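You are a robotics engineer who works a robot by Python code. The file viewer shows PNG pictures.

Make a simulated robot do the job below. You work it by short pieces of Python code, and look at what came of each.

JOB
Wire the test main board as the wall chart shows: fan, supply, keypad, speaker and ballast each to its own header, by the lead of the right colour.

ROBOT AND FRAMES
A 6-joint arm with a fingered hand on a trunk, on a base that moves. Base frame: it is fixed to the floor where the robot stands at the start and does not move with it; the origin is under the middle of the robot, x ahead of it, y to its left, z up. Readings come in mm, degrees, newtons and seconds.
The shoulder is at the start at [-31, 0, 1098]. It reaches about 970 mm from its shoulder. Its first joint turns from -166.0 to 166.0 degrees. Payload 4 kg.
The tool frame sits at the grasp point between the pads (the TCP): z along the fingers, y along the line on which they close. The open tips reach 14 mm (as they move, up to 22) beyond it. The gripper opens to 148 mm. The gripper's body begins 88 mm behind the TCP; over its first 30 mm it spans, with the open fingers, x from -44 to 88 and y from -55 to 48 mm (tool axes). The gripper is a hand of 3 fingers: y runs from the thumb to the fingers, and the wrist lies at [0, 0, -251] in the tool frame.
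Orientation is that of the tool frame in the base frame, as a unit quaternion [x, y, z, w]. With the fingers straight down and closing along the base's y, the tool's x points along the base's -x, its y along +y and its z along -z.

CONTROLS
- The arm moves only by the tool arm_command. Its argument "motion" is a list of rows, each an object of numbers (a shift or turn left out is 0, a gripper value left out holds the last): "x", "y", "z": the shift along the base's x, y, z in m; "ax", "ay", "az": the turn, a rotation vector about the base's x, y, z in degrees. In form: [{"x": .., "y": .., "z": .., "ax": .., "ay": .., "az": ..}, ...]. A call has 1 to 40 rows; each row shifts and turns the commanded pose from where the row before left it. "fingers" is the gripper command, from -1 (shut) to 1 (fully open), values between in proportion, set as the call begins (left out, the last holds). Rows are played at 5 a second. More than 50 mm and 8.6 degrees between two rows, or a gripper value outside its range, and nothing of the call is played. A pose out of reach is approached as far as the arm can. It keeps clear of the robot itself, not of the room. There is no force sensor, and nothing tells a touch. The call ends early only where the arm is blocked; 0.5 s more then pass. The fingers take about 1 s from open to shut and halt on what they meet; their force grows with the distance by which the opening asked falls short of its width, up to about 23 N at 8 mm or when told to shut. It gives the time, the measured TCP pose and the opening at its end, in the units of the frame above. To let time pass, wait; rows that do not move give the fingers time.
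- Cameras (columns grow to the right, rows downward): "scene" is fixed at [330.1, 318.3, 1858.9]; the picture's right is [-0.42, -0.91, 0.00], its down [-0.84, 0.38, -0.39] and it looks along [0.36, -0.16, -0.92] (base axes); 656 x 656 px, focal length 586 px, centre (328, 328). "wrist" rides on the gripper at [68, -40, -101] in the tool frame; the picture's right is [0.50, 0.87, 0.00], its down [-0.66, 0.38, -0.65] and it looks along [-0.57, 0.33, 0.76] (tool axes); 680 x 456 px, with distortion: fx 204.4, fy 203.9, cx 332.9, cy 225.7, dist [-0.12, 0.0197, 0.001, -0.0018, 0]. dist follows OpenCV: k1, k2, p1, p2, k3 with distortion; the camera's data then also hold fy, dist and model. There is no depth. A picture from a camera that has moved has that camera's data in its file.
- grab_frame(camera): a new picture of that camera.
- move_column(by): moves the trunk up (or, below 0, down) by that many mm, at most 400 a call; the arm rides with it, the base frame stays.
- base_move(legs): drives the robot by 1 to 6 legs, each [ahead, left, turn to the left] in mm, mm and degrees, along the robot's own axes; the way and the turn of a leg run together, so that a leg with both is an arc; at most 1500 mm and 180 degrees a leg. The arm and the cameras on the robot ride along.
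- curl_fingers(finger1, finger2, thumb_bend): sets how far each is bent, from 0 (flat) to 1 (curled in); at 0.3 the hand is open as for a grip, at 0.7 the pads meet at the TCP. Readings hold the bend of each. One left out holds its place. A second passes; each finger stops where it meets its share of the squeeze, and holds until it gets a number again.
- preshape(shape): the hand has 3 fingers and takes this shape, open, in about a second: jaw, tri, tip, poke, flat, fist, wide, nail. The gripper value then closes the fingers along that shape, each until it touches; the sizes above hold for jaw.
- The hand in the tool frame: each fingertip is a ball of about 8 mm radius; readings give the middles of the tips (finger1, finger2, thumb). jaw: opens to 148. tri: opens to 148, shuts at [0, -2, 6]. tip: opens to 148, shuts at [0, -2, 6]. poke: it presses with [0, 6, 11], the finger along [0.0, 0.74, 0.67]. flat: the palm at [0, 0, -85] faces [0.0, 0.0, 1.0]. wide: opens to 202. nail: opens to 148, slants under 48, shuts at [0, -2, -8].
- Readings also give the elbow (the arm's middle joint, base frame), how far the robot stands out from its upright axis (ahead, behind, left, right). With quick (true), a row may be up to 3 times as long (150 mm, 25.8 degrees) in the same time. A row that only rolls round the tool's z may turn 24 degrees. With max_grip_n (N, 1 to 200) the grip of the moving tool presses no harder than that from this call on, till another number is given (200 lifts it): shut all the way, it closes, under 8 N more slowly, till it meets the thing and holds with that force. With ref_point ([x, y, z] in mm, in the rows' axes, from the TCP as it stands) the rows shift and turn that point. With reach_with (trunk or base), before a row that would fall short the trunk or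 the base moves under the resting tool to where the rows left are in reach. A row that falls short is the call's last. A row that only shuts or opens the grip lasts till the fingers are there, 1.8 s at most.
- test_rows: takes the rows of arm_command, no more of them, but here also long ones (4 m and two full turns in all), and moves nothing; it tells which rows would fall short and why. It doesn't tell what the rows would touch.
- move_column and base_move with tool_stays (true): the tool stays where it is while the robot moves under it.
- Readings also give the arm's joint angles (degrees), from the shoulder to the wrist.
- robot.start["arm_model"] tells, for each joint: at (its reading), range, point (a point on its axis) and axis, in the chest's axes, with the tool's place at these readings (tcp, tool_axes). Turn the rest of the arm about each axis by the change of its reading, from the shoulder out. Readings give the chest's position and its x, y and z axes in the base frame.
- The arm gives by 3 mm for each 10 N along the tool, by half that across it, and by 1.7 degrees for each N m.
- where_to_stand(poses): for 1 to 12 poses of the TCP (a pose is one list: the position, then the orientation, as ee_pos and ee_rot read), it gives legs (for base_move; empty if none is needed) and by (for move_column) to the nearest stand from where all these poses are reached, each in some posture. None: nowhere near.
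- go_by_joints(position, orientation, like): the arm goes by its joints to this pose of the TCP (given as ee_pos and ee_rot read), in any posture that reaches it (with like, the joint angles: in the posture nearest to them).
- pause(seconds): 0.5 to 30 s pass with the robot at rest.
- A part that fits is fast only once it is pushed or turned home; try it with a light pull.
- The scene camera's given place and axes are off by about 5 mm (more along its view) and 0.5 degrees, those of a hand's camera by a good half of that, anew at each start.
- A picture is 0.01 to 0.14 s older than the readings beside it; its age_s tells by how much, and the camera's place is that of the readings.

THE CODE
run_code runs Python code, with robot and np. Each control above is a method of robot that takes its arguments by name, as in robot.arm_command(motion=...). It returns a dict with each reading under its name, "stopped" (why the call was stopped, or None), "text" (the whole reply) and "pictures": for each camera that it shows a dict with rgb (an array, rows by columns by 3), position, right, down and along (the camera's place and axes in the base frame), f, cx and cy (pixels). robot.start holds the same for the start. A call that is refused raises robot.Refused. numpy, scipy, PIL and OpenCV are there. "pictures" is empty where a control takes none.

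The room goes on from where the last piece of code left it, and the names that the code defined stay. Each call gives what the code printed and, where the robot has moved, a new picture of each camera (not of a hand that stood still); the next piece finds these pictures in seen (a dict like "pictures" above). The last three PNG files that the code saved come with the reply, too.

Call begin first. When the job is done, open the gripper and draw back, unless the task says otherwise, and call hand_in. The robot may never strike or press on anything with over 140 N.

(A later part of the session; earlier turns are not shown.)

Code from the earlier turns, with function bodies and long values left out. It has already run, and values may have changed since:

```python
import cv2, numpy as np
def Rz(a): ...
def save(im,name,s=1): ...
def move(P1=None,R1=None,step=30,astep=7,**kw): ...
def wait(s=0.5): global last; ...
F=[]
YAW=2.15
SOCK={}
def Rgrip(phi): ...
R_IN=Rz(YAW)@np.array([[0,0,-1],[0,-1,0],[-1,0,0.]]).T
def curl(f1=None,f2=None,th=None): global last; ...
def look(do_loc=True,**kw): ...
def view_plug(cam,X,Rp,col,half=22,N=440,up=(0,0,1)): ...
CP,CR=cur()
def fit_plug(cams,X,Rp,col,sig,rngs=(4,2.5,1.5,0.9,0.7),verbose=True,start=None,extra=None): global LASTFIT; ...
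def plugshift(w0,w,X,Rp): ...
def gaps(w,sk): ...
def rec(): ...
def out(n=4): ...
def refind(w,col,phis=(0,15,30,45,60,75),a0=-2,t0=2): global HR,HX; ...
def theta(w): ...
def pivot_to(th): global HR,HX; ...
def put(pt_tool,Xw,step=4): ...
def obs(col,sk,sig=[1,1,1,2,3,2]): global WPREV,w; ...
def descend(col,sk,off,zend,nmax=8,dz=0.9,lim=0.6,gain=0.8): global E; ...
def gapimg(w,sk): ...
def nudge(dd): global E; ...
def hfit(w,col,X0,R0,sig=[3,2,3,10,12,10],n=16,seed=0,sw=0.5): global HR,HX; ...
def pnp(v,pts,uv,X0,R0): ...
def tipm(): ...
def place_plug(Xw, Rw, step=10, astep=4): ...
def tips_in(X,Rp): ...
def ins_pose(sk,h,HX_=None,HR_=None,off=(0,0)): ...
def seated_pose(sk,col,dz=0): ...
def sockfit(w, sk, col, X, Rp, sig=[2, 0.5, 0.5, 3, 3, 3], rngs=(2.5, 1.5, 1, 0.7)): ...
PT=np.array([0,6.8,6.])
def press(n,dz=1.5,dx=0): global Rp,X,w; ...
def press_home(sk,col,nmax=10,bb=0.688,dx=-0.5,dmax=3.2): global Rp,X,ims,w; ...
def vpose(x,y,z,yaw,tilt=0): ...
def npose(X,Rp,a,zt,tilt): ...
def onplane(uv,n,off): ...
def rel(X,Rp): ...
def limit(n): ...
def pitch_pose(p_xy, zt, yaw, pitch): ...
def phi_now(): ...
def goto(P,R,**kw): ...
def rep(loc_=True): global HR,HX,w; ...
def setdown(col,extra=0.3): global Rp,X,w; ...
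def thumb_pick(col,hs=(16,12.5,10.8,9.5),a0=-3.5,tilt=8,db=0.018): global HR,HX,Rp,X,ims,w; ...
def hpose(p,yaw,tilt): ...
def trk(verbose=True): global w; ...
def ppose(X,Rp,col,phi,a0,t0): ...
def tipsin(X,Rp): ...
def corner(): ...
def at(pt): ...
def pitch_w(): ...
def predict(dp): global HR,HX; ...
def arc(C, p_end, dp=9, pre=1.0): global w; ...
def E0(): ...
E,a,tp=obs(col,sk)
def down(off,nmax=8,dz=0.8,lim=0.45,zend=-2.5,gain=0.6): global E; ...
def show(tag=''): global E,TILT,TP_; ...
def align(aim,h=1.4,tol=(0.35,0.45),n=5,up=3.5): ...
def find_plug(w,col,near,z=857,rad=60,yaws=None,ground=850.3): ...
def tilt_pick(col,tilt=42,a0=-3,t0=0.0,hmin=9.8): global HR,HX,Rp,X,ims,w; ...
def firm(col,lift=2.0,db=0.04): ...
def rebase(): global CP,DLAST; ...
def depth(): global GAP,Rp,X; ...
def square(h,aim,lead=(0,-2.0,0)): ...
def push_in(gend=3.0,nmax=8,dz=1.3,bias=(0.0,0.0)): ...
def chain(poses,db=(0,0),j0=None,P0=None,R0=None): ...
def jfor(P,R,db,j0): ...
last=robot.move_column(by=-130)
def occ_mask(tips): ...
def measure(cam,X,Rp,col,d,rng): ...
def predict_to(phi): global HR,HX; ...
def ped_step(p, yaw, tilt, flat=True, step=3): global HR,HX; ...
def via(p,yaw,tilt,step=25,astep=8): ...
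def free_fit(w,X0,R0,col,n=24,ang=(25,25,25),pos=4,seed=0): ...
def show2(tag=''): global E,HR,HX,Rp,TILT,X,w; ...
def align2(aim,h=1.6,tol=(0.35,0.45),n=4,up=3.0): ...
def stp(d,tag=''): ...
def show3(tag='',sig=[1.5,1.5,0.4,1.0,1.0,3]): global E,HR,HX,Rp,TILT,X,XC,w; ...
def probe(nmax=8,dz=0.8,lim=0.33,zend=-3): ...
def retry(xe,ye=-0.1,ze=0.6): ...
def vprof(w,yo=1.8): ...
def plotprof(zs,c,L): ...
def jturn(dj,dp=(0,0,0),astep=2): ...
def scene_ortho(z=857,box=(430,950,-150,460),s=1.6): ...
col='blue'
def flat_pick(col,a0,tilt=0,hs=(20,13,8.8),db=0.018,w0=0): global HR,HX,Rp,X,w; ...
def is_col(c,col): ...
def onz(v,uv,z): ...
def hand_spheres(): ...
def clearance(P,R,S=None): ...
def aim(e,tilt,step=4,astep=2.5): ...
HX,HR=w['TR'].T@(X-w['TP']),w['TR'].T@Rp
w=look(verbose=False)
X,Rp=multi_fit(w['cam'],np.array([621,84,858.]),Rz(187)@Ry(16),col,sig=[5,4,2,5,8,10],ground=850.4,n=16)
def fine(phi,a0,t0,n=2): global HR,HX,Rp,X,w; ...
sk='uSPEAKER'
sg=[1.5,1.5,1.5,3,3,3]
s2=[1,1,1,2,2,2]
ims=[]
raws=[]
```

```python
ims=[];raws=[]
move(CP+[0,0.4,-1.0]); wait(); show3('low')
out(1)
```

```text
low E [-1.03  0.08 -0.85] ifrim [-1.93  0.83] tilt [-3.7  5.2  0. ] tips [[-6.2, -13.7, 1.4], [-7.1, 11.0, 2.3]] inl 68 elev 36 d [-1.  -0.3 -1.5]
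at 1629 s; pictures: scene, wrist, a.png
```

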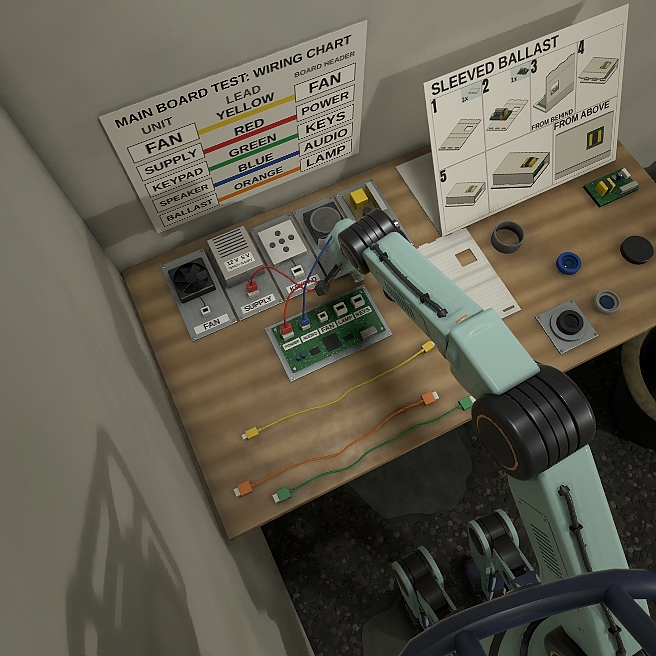

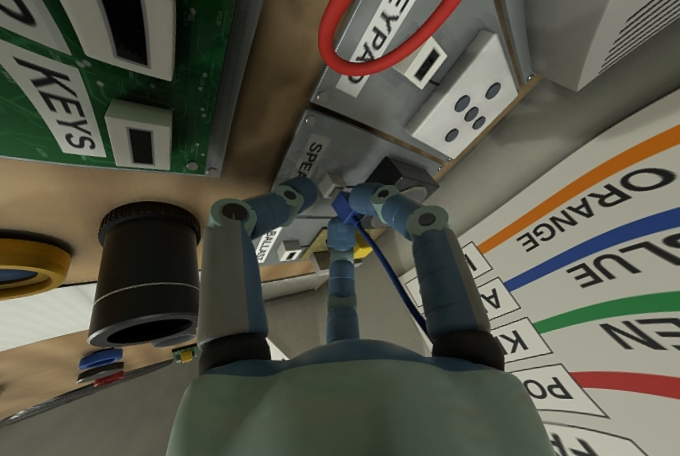

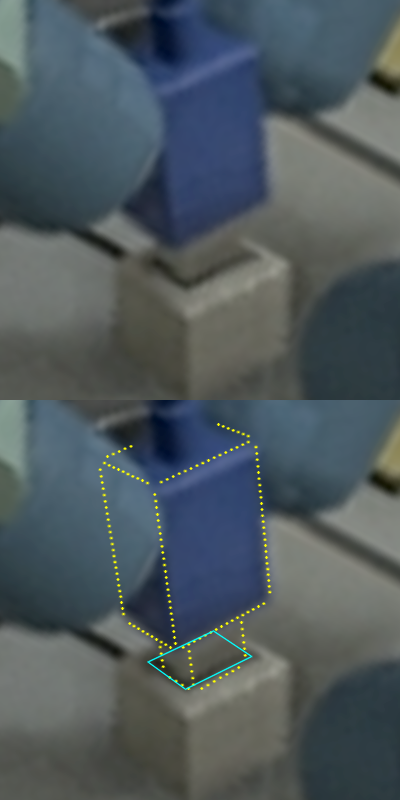

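```python
ims=[];raws=[]
aim(E+[0.2,0,-0.6],(-1,1.5,0)); show3('upright'); depth()
move(CP+[0,0,-1.2]); wait(); show3('push'); depth()
out(2)
```

```text
upright E [-1.07  0.23 -1.24] ifrim [-2.51  1.3 ] tilt [-0.6  1.2 -0. ] tips [[-6.1, -13.2, 1.3], [-6.9, 11.3, 2.3]] inl 62 elev 35 d [-1.4 -0.7 -1.5]
   gap 5.81 tilt [0.4 1.3 0. ] tips [[-6.5, -14.0, 2.2], [-7.8, 10.5, 3.3]] inl 59
push E [-0.75  0.13 -1.35] ifrim [-2.33  1.3 ] tilt [-0.2  1.9 -0.1] tips [[-5.8, -13.1, 1.3], [-6.8, 11.4, 2.3]] inl 61 elev 35 d [-0.8 -1.  -0.7]
   gap 5.67 tilt [ 1.1  2.9 -0.2] tips [[-6.1, -13.9, 2.3], [-7.6, 10.5, 3.3]] inl 59
at 1631 s; pictures: scene, wrist, a.png
```

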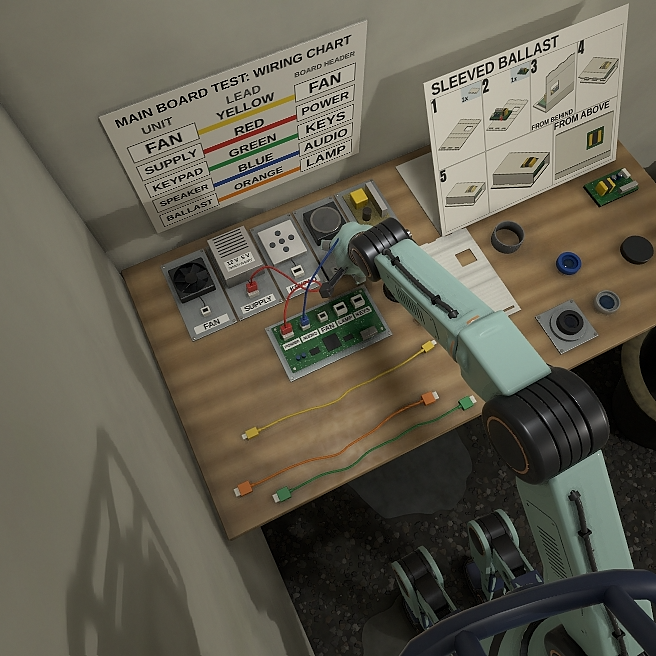

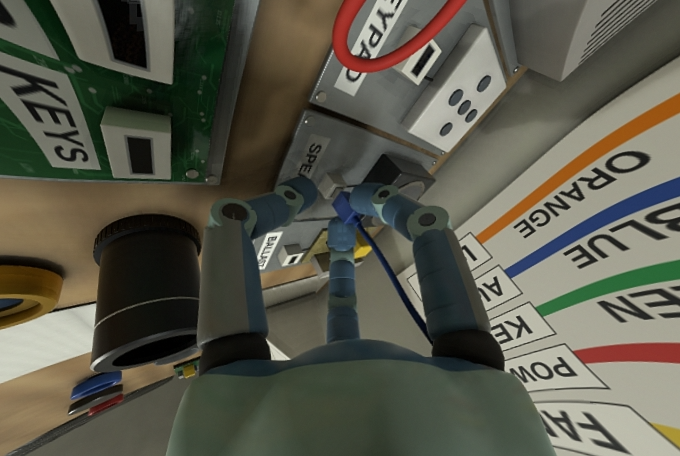

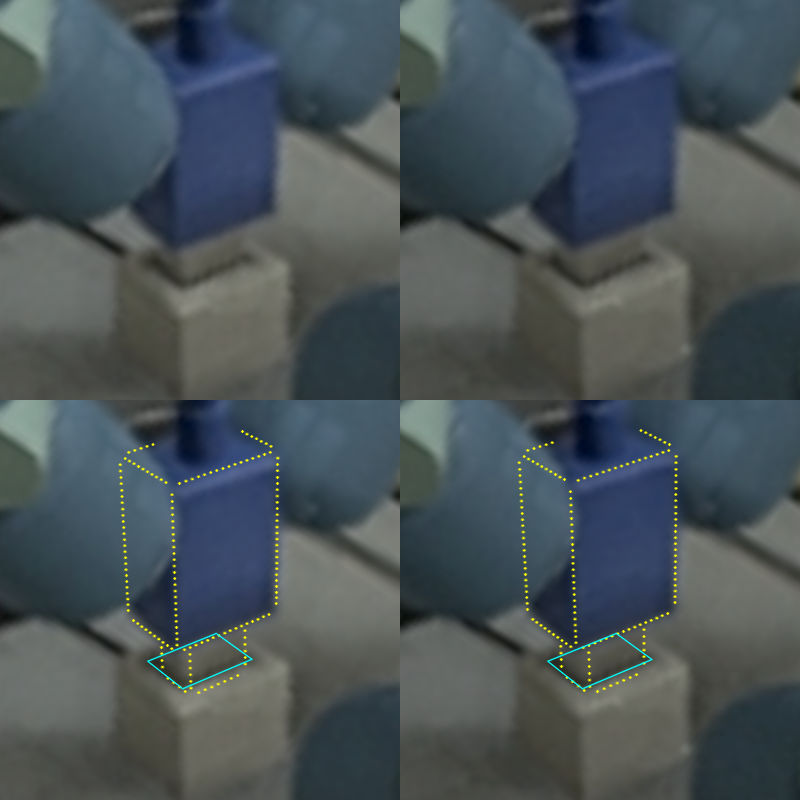

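```python
ims=[];raws=[]
for i in range(4):
    move(CP+[np.clip(-0.15*TILT[1],-0.6,0.6),np.clip(0.15*TILT[0],-0.6,0.6),-1.2]); wait(); show3('push'); g,a=depth()
    tp=np.array(tipsin(at(HX),w['TR']@HR))
    if g<3.0 or np.abs(tp[:,2]).max()>4.2: break
out(4)
```

```text
push E [-1.23  0.5  -1.35] ifrim [-2.81  1.67] tilt [ 0.2  1.7 -0.1] tips [[-5.4, -13.0, 1.4], [-6.5, 11.5, 2.4]] inl 65 elev 34 d [-1.2 -0.9  0.2]
   gap 5.50 tilt [ 1.1  2.1 -0.1] tips [[-6.0, -14.0, 2.6], [-7.5, 10.4, 3.6]] inl 63
push E [-1.37  0.52 -1.62] ifrim [-3.28  1.94] tilt [-0.2  1.3 -0.2] tips [[-5.1, -12.9, 1.5], [-6.1, 11.6, 2.5]] inl 59 elev 34 d [-1.4 -0.8  0.7]
   gap 5.19 tilt [ 0.7  1.3 -0.5] tips [[-5.7, -13.9, 2.8], [-7.1, 10.6, 3.7]] inl 58
push E [-1.63  0.53 -2.24] ifrim [-4.3  2.5] tilt [-0.8  0.9 -0.1] tips [[-4.7, -12.7, 1.7], [-4.9, 12.4, 2.5]] inl 57 elev 34 d [-1.8 -0.7  0.8]
   gap 4.41 tilt [ 0.4  1.  -0. ] tips [[-5.5, -13.9, 3.1], [-6.2, 11.2, 4.0]] inl 61
push E [-1.39  0.48 -2.36] ifrim [-4.2   2.56] tilt [-0.6  0.6 -0.3] tips [[-4.8, -12.9, 1.9], [-5.1, 12.2, 2.6]] inl 59 elev 34 d [-1.7 -0.6  2. ]
   gap 4.43 tilt [ 0.4  0.7 -0.5] tips [[-5.5, -13.9, 3.2], [-6.2, 11.2, 3.8]] inl 58
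at 1635 s; pictures: scene, wrist, a.png
```

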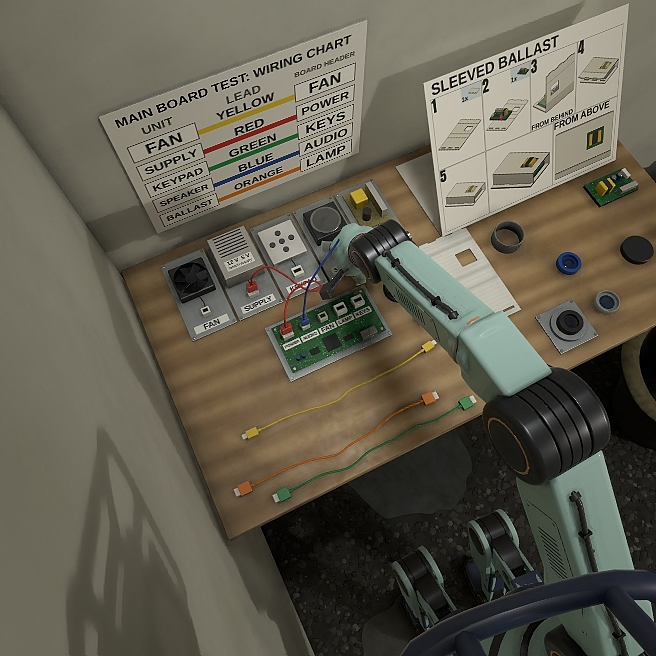

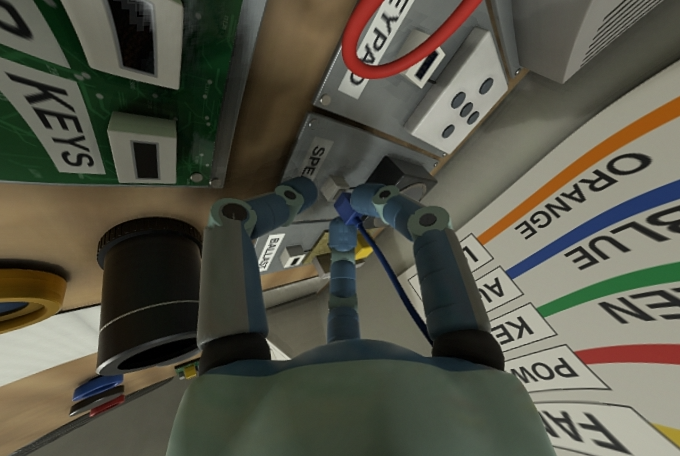

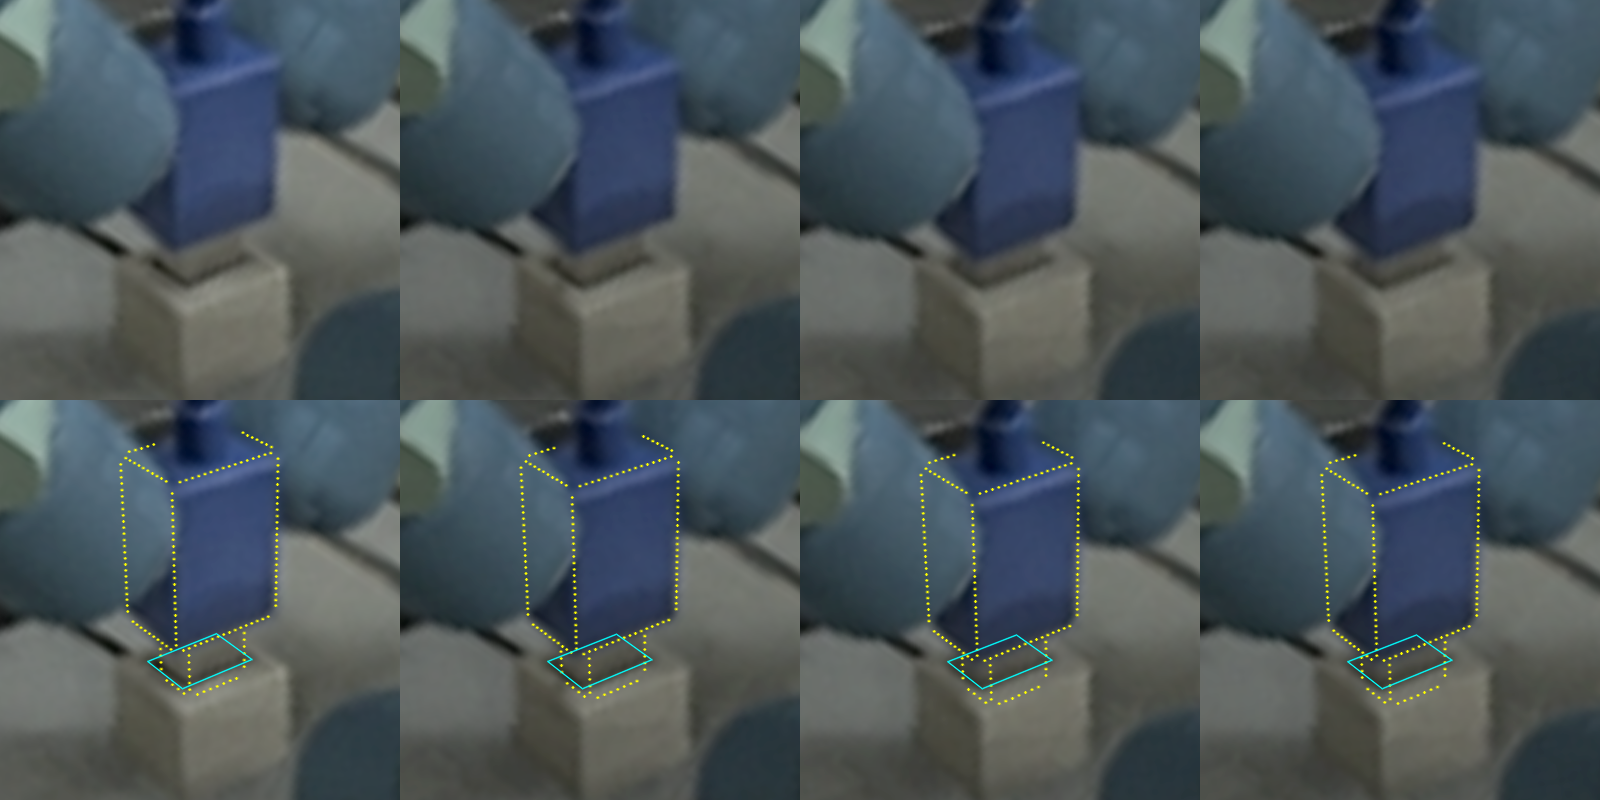

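```python
ims=[];raws=[]
for i in range(4):
    move(CP+[0.1+np.clip(-0.15*TILT[1],-0.6,0.6),np.clip(0.15*TILT[0],-0.6,0.6),-1.2]); wait(); show3('push'); g,a=depth()
    tp=np.array(tipsin(at(HX),w['TR']@HR))
    if g<2.0 or np.abs(tp[:,2]).max()>4.0: break
out(4)
```

```text
push E [-1.12  0.32 -2.95] ifrim [-4.66  2.93] tilt [-0.8  0.7 -0.5] tips [[-4.7, -12.5, 1.1], [-6.1, 12.3, 3.2]] inl 57 elev 34 d [-1.5 -0.8  2.1]
   gap 3.89 tilt [ 0.8  1.6 -0.7] tips [[-5.2, -13.6, 2.4], [-7.2, 11.2, 4.4]] inl 58
off by [-2.1 -0.8  4.3  0.2 -0.4  0. ]
push E [-0.99  0.31 -3.43] ifrim [-5.12  3.34] tilt [-0.4  1.2 -0.8] tips [[-4.3, -12.4, 1.2], [-5.8, 12.4, 3.2]] inl 59 elev 34 d [-1.2 -0.9  2.5]
   gap 3.44 tilt [ 1.   2.4 -1.4] tips [[-4.7, -13.4, 2.5], [-6.8, 11.4, 4.3]] inl 59
off by [-2.2 -2.   3.1  0.2 -0.4  0. ]
push E [-1.74  0.44 -5.81] ifrim [-8.71  5.57] tilt [-1.3  1.7 -0.6] tips [[-4.6, -12.1, 1.2], [-5.2, 12.8, 1.8]] inl 56 elev 34 d [-1.7 -0.7  1.4]
   gap 0.57 tilt [ 0.5  3.3 -0.4] tips [[-5.3, -13.5, 3.0], [-6.8, 11.4, 3.7]] inl 54
at 1638 s; pictures: scene, wrist, a.png
```

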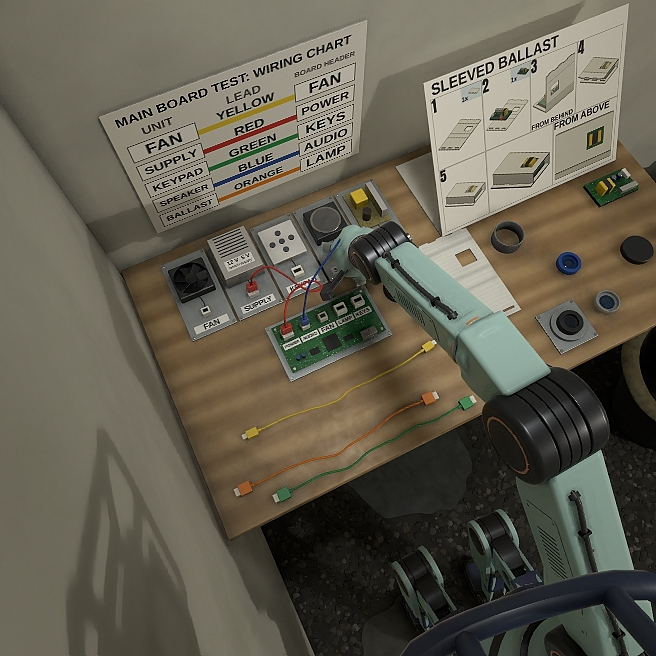

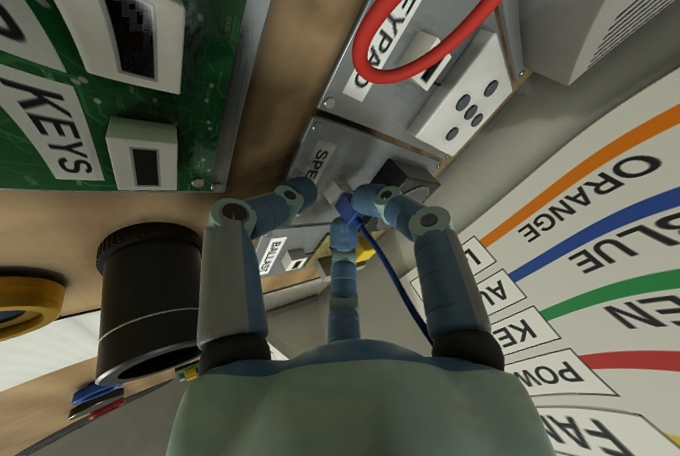

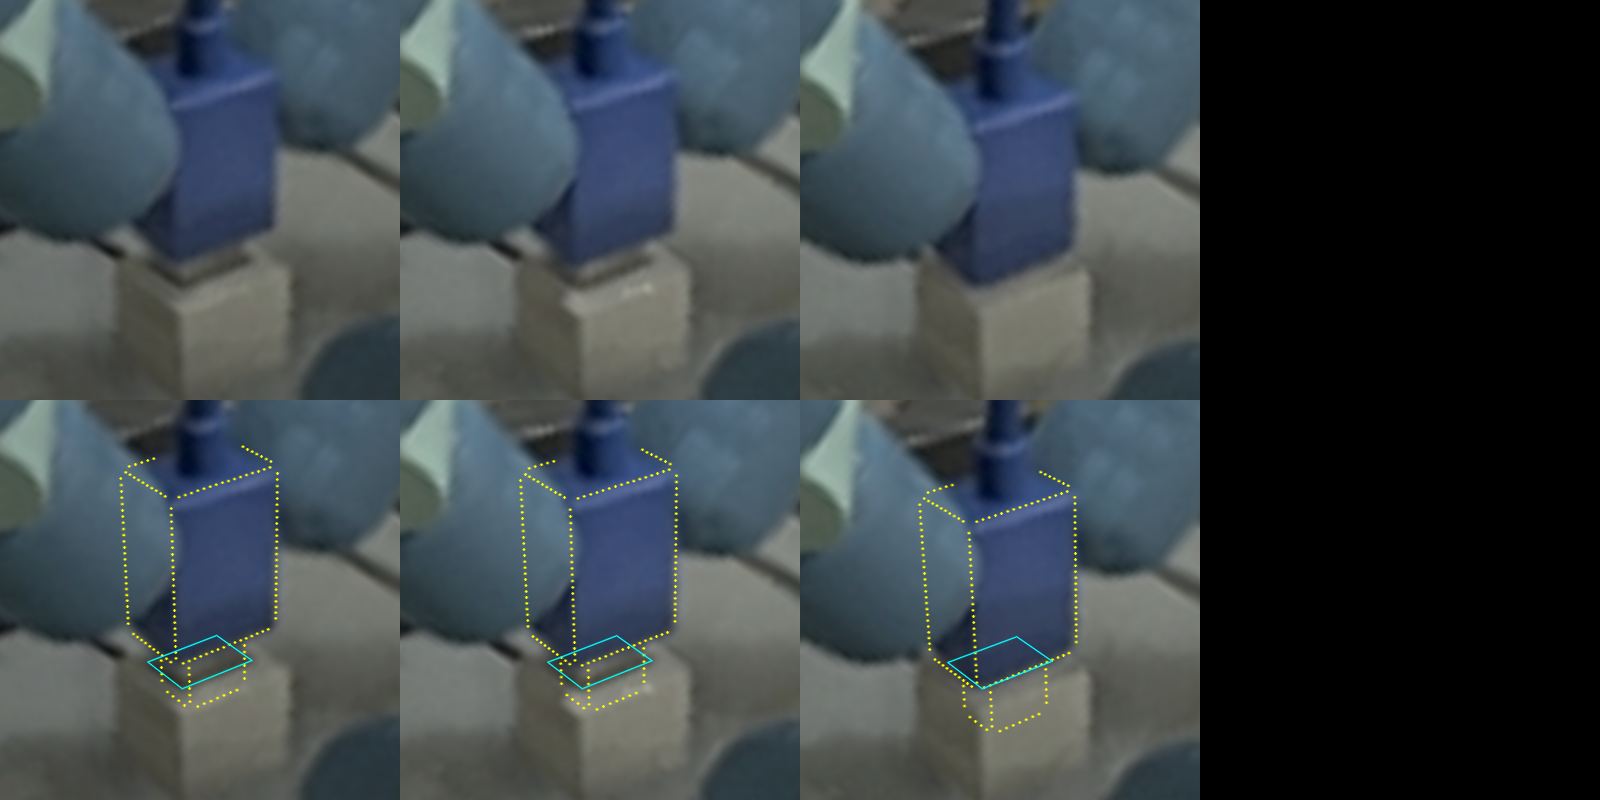

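```python
ims=[];raws=[]
move(CP+[0,0,-1.2]); wait(); show3('push'); depth()
move(CP+[0,0,3.5]); wait(); show3('unload'); depth()
curl(0.6,0.6,0.6); wait(); w=look(verbose=False,skip=('s'+sk,)); X,Rp,gap,a=sockfit(w,sk,col,X,Rp,sig=[2,1,1,3,3,3]); print(gap,a,LASTFIT['inl']); HX,HR=w['TR'].T@(X-w['TP']),w['TR'].T@Rp; rec()
out(3)
```

```text
off by [-1.9 -2.2  3.1  0.3 -0.3  0.1]
push E [-1.47  0.54 -7.16] ifrim [-10.05   6.84] tilt [-0.5  2.  -0.5] tips [[-4.4, -12.2, 1.2], [-6.3, 11.9, 1.9]] inl 56 elev 34 d [-1.4 -0.9  1.3]
   gap -0.41 tilt [ 0.7  2.9 -0.5] tips [[-5.0, -13.2, 2.6], [-7.4, 10.8, 3.3]] inl 56
unload E [-1.71  0.5  -6.78] ifrim [-9.8   6.46] tilt [-0.5  1.8 -0.7] tips [[-4.7, -12.2, 1.3], [-5.3, 12.8, 2.6]] inl 58 elev 34 d [-1.7 -0.9 -1.4]
   gap -0.08 tilt [ 0.5  1.9 -0.9] tips [[-5.5, -13.2, 2.8], [-6.5, 11.7, 4.0]] inl 57
0.029204691750759793 [ 1.03  1.3  -1.09] 80
at 1641 s; pictures: scene, wrist, a.png
```

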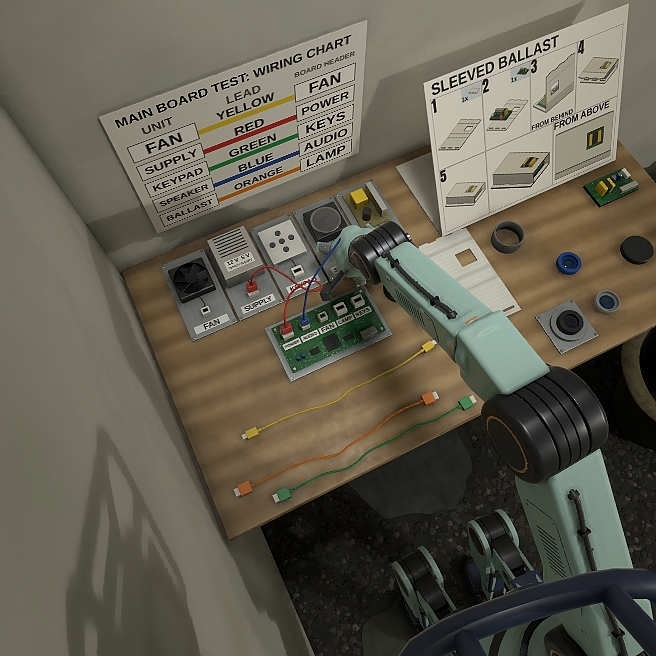

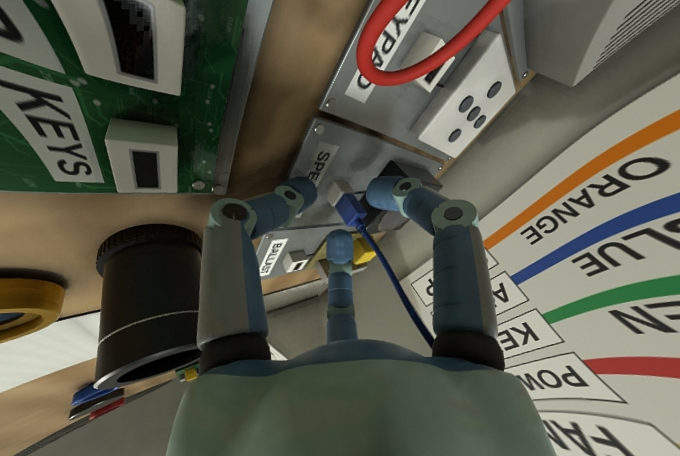

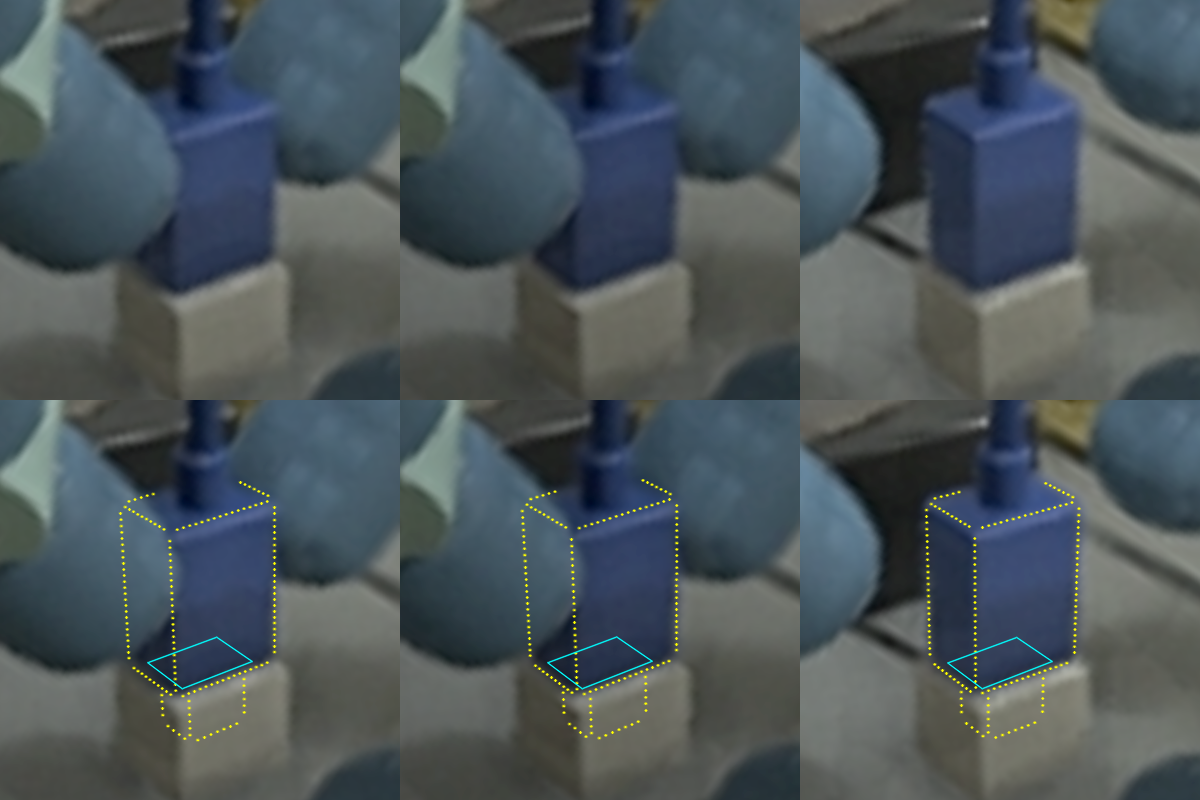

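```python
for f in F:
    if f['name']=='suSPEAKER': f['off']=True
move(CP+[-18,0,16],step=6); move(CP+[-40,-5,20],step=10); wait()
w=look(verbose=True); print(CP,clearance(CP,CR))
```

```text
off by [-1.2 -0.6 -3.9  0.2 -0.1  0. ]
loc [-2.02 -0.56 -2.92  0.13 -0.16  0.02] inl 31 / 36 med 0.17
[773.12  56.08 921.34] {'wall': np.float64(303.51628437290645), 'back': np.float64(196.55107808430625), 'tube': np.float64(20.263852839036517), 'ring': np.float64(76.84090241848638), 'supply': np.float64(134.37669972818676), 'sign': np.float64(133.07323575333254)}
at 1645 s; pictures: scene, wrist
```

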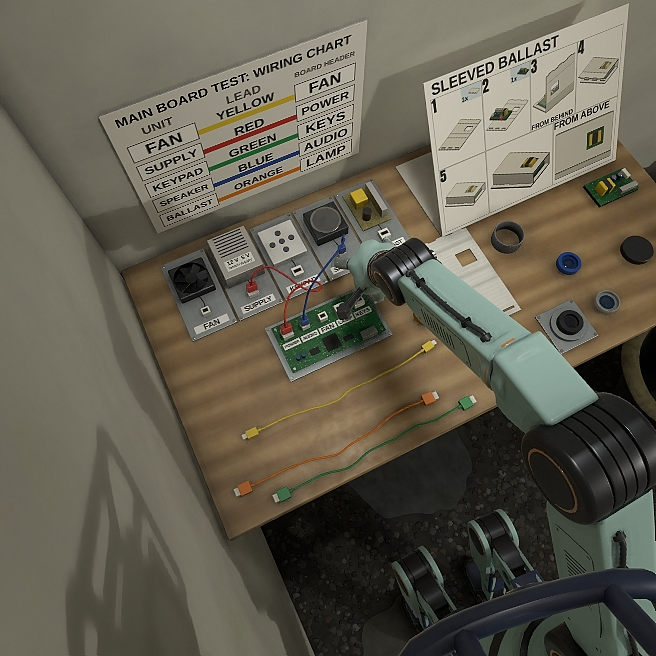

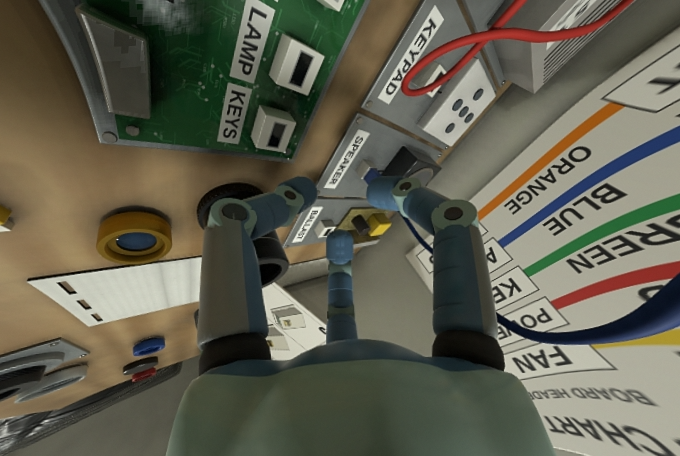

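```python
def ptop(sk,phi,off):
    R=R_IN@Rgrip(phi).T; return SOCK[sk]+[0,0,20]+Rz(YAW)@np.array(off,float)-R@PT,R
print((R_IN@Rgrip(56).T).round(2))
A1=(CP+[-90,0,20],CR); A2=ptop('AUDIO',56,[-45,-2,25]); A3=ptop('AUDIO',56,[-22,0,12]); A4=ptop('AUDIO',56,[0,0,10]); A5=ptop('POWER',56,[0,0,10])
chain([('back',A1),('pre',A2),('near',A3),('on',A4),('power',A5)])
move(*A1); curl(0.65,0.65,0.6); goto(*A2); goto(*A3,step=8); wait(); w=look()
sk='AUDIO'; X,Rp,gap,a=sockfit(w,sk,col,*seated_pose(sk,col,0.5),sig=[2,1,1,3,3,3]); print(gap,a,LASTFIT['inl'])
X2,R2,gap2,a2=sockfit(w,'POWER','red',*seated_pose('POWER','red',0.5),sig=[2,1,1,3,3,3]); print(gap2,a2,LASTFIT['inl'])
save(np.vstack([view_plug(w['cam'],X,Rp,col,24,500),view_plug(w['cam'],X2,R2,'red',24,500)]),'a.png')
```

```text
[[-0.04  0.83  0.56]
 [ 1.    0.03  0.02]
 [ 0.    0.56 -0.83]]
back           [ -5.   7.   0. 105. -13.  25.  16.] e0.0 tube 25
pre            [-20.  10.   0. 105. -34.  24.  45.] e0.0 tube 115
near           [-19.  14.   0. 101. -33.  24.  44.] e0.0 tube 111
on             [-19.  17.   0.  96. -30.  25.  40.] e0.0 tube 108
power          [-23.  19.   0.  94. -34.  28.  46.] e0.0 supply 128
loc [-2.14 -0.57 -2.94  0.3  -0.02  0.16] inl 33 / 40 med 0.19
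0.4221430432081199 [-0.26  0.68  2.68] 52
0.32100189611089647 [1.51 2.17 2.05] 93
at 1650 s; pictures: scene, wrist, a.png
```

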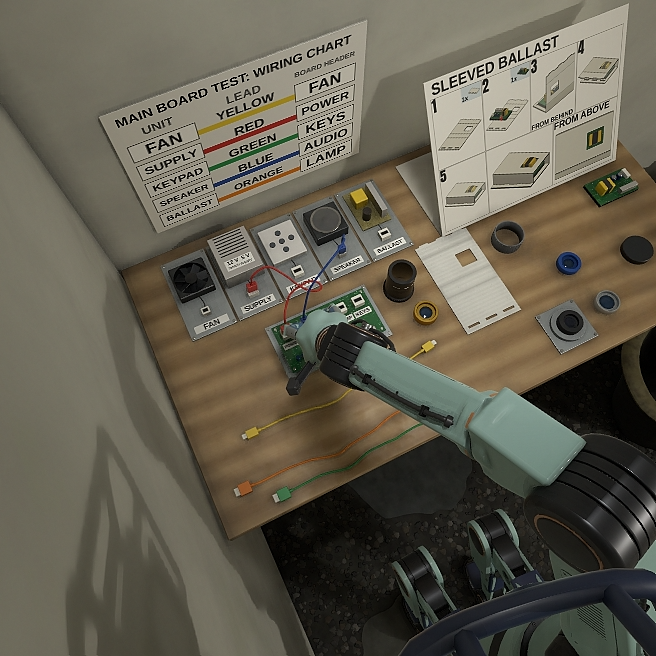

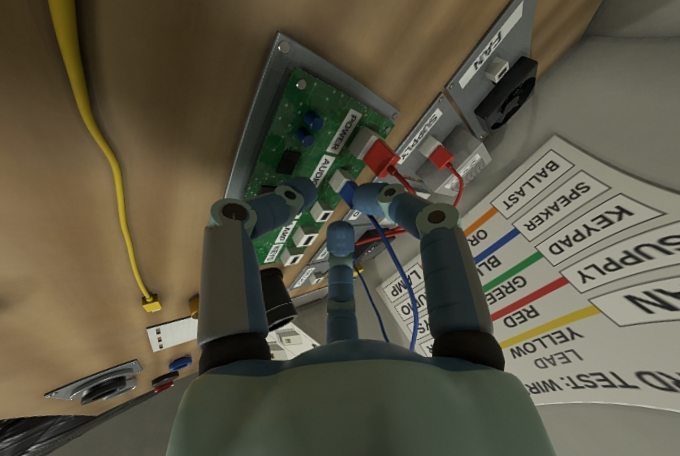

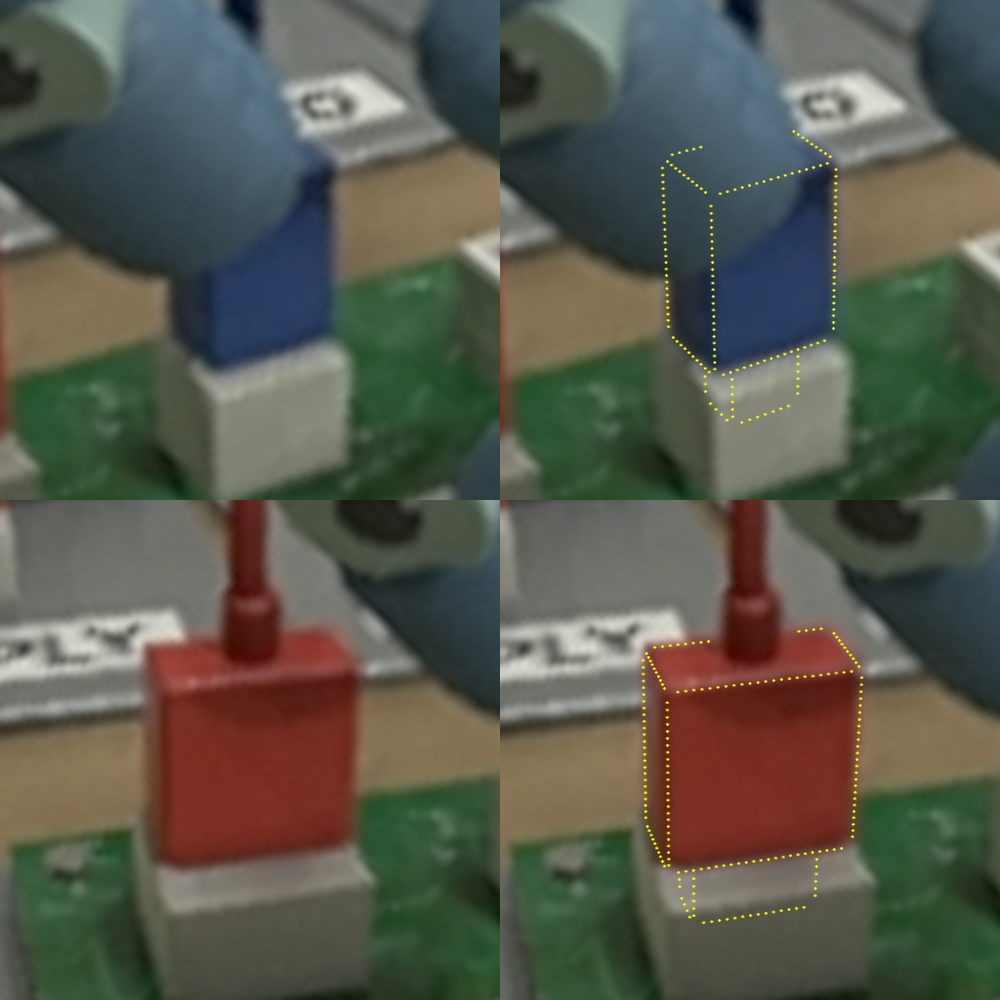

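```python
goto(*A4,step=6); wait(); w=look(); X,Rp,gap,a=sockfit(w,sk,col,X,Rp,sig=[2,1,1,3,3,3]); print(gap,a,LASTFIT['inl'])
press_home(sk,col,dmax=5.0)
```

```text
loc [-2.15 -0.67 -2.97  0.32 -0.02  0.18] inl 36 / 43 med 0.18
0.7350218282327425 [-1.43 -1.27  1.9 ] 95
[0.68, 0.68, 0.6] [[10.0, 6.0, 6.5], [-9.8, 6.3, 5.4]] [-1.3  0.2 10.1]
off by [-2.8 -2.3 -1.9  0.4 -0.  -0. ]
gap 0.73 tilt [-1.1 -1.2  2.1] inl 77 d [-2.6 -0.4 -2.8]
off by [-2.6 -2.7 -1.7  0.4 -0.  -0. ]
gap 0.65 tilt [-1.1 -0.9  2.4] inl 74 d [-2.7 -0.4 -2.2]
gap 0.67 tilt [-0.9 -1.   2.6] inl 76 d [-2.2 -0.6 -2.2]
gap 0.66 tilt [-0.6 -0.2  2.7] inl 71 d [-1.7 -1.1 -1.2]
gap -0.01 tilt [-0.9  2.7  1.9] inl 66 d [-2.  -0.  -0.5]
gap -0.22 tilt [1.6 3.5 3. ] inl 77 d [-2.6 -0.7  0.4]
gap -0.51 tilt [2.5 4.1 2.9] inl 67 d [-3. -1.  2.]
released: gap -0.16 [-0.4 -1.4  2.5]
at 1665 s; pictures: scene, wrist, a.png
```

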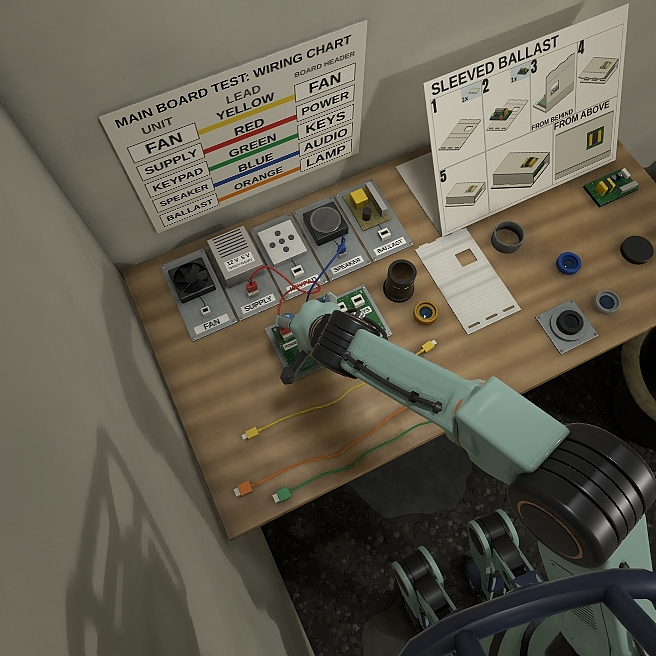

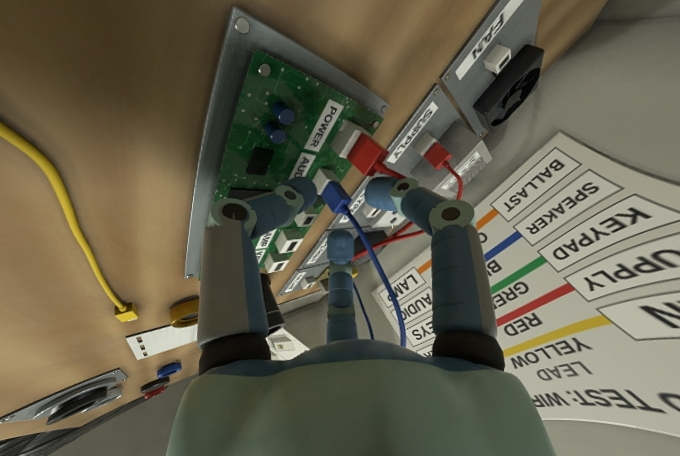

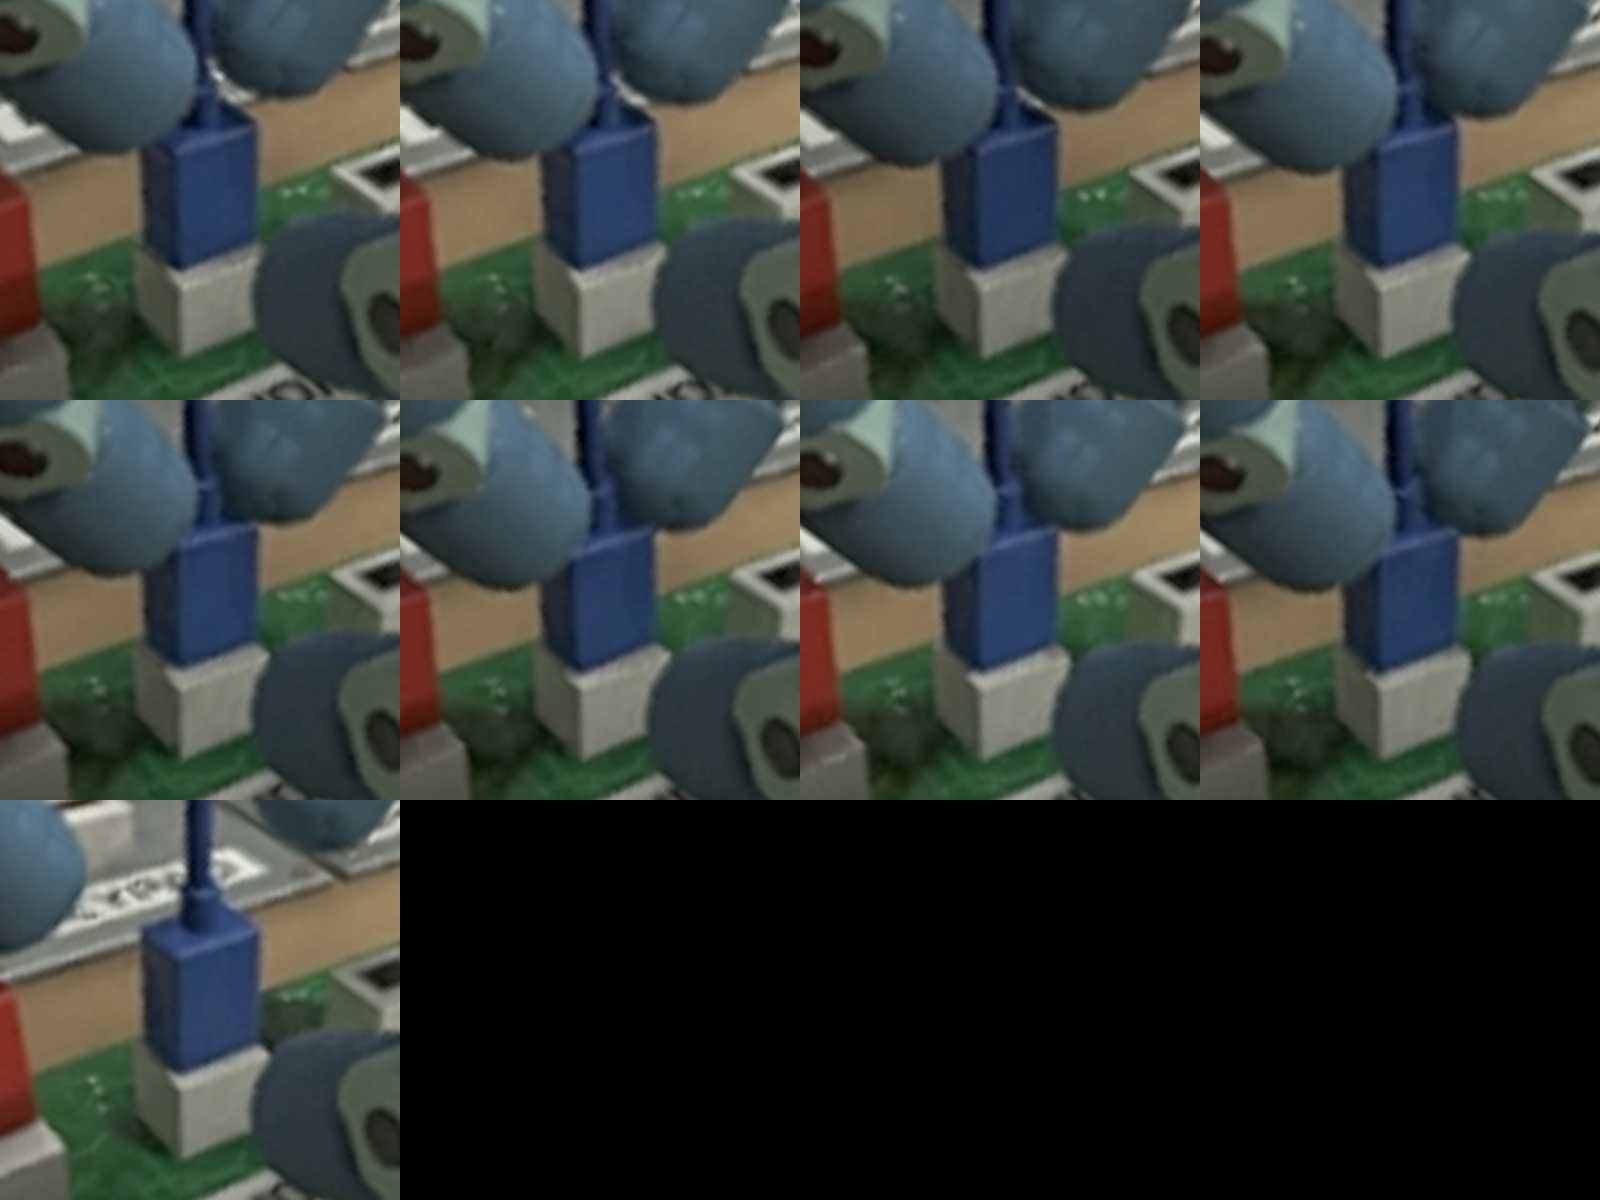

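```python
def repress(sk_,col_,phi=56,dmax=5.0,back=30,dy=0):
    global sk,col,w,X,Rp
    sk,col=sk_,col_
    goto(*ptop(sk,phi,[-back,dy,16]),step=12); goto(*ptop(sk,phi,[0,0,10.5]),step=6); wait(); w=look()
    X,Rp,gap,a=sockfit(w,sk,col,*seated_pose(sk,col,0.5),sig=[2,1,1,3,3,3]); print('before',gap,a,LASTFIT['inl'])
    press_home(sk,col,dmax=dmax)
curl(0.65,0.65,0.6); move(CP+[-30,0,6],step=8)
repress('POWER','red')
```

```text
loc [-2.03  0.94 -1.99  0.29  0.02  0.1 ] inl 18 / 20 med 0.14
before 0.5125689796061117 [-2.04  0.87  1.16] 105
[0.68, 0.68, 0.6] [[10.7, 6.5, 6.1], [-10.1, 6.2, 5.8]] [-0.1  0.7  9.3]
gap 0.49 tilt [-1.6  1.3  2.3] inl 80 d [-1.6  0.9 -1.7]
gap 0.31 tilt [-0.7  3.4  2.8] inl 82 d [-1.9  0.7 -0.2]
gap 0.32 tilt [-0.7  2.5  2.6] inl 78 d [-1.8  0.8  0.8]
gap 0.08 tilt [-1.2  2.7  2.3] inl 80 d [-2.9  0.8  0.8]
gap 0.12 tilt [-1.4  2.6  2.3] inl 79 d [-2.2  0.9  2.4]
gap -0.81 tilt [1.4 3.1 3.3] inl 84 d [-0.4  0.1  3.2]
released: gap -0.09 [ 1.2 -2.1  2.9]
at 1684 s; pictures: scene, wrist, a.png
```

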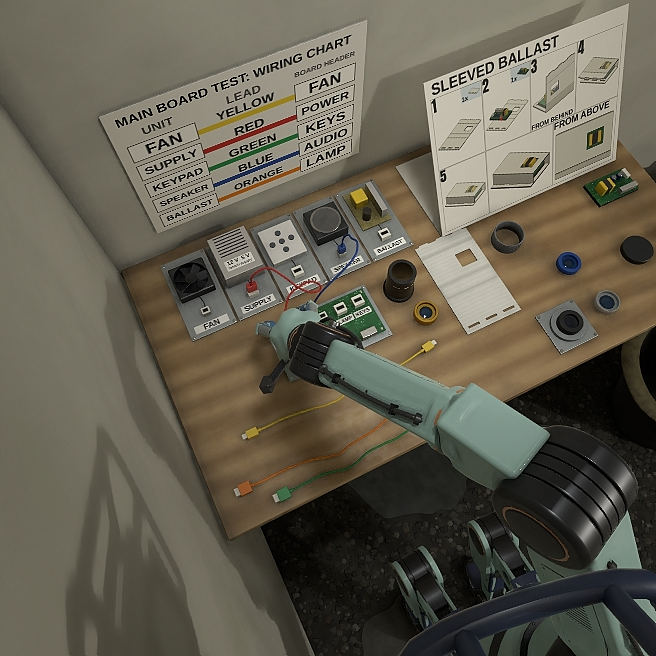

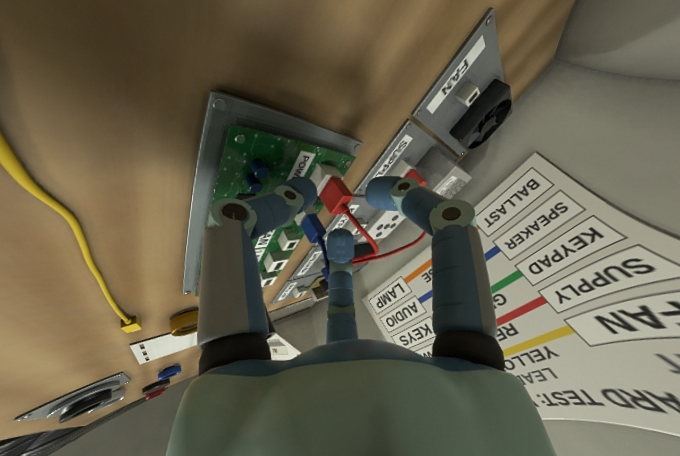

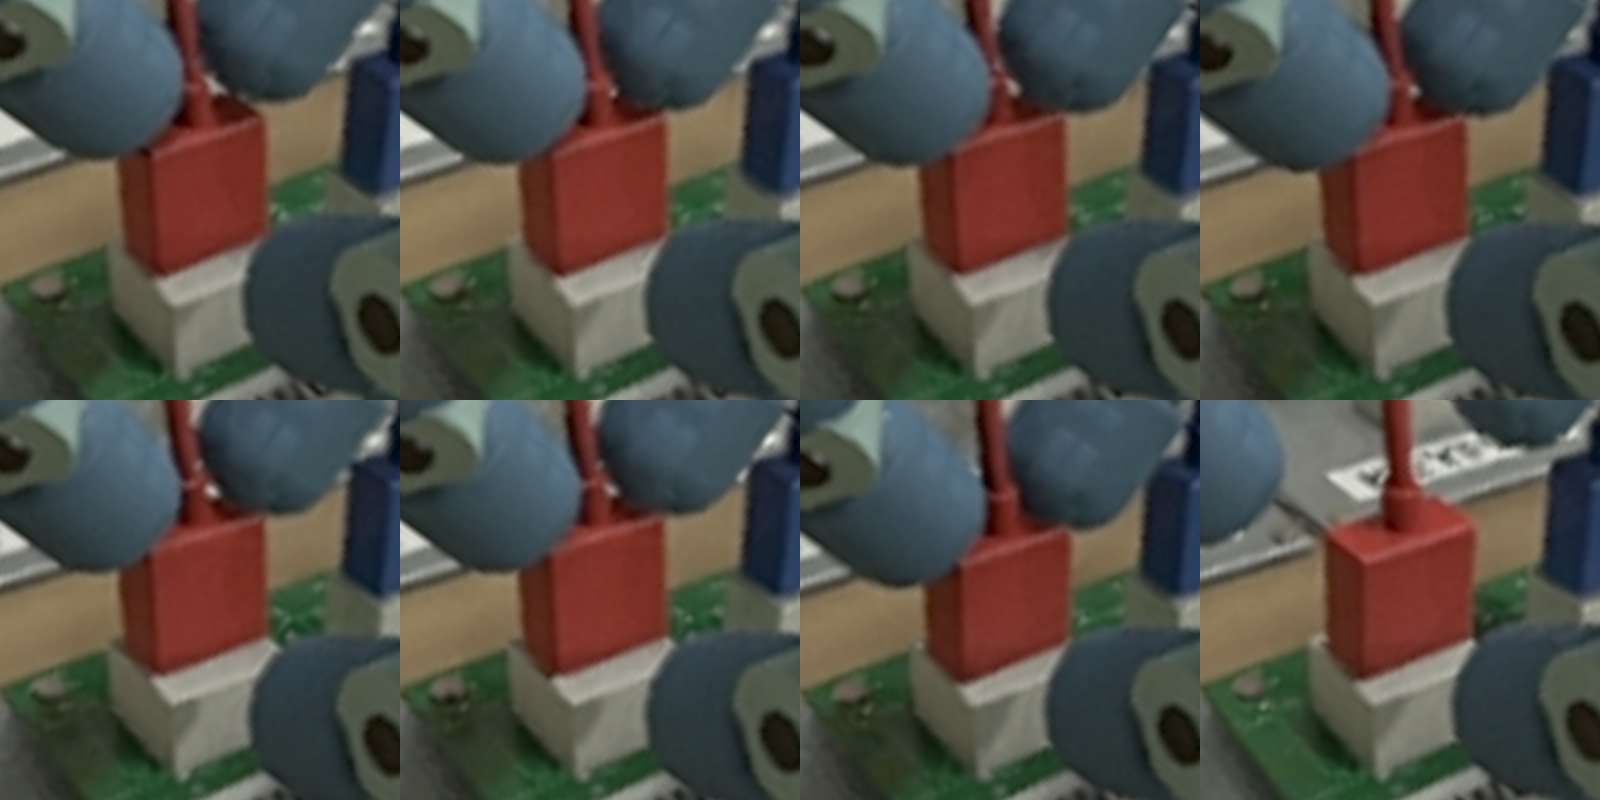

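```python
curl(0.65,0.65,0.6); move(CP+[-32,0,8],step=8); move(CP+[0,70,25])
B1=ptop('uSUPPLY',60,[-45,45,55]); B2=ptop('uSUPPLY',60,[-30,5,22]); B3=ptop('uSUPPLY',60,[0,0,10])
chain([('b1',B1),('b2',B2),('b3',B3)])
goto(*B1); wait(); w=look()
```

```text
b1             [-26.  33.   0.  62. -22.  49.  34.] e0.0 wall 74
b2             [-22.  34.   0.  65. -20.  43.  30.] e0.0 supply 54
b3             [-20.  39.   0.  56. -18.  46.  27.] e0.0 supply 21
loc [-2.22  0.57  0.15  0.35  0.04  0.01] inl 27 / 28 med 0.13
at 1689 s; pictures: scene, wrist
```

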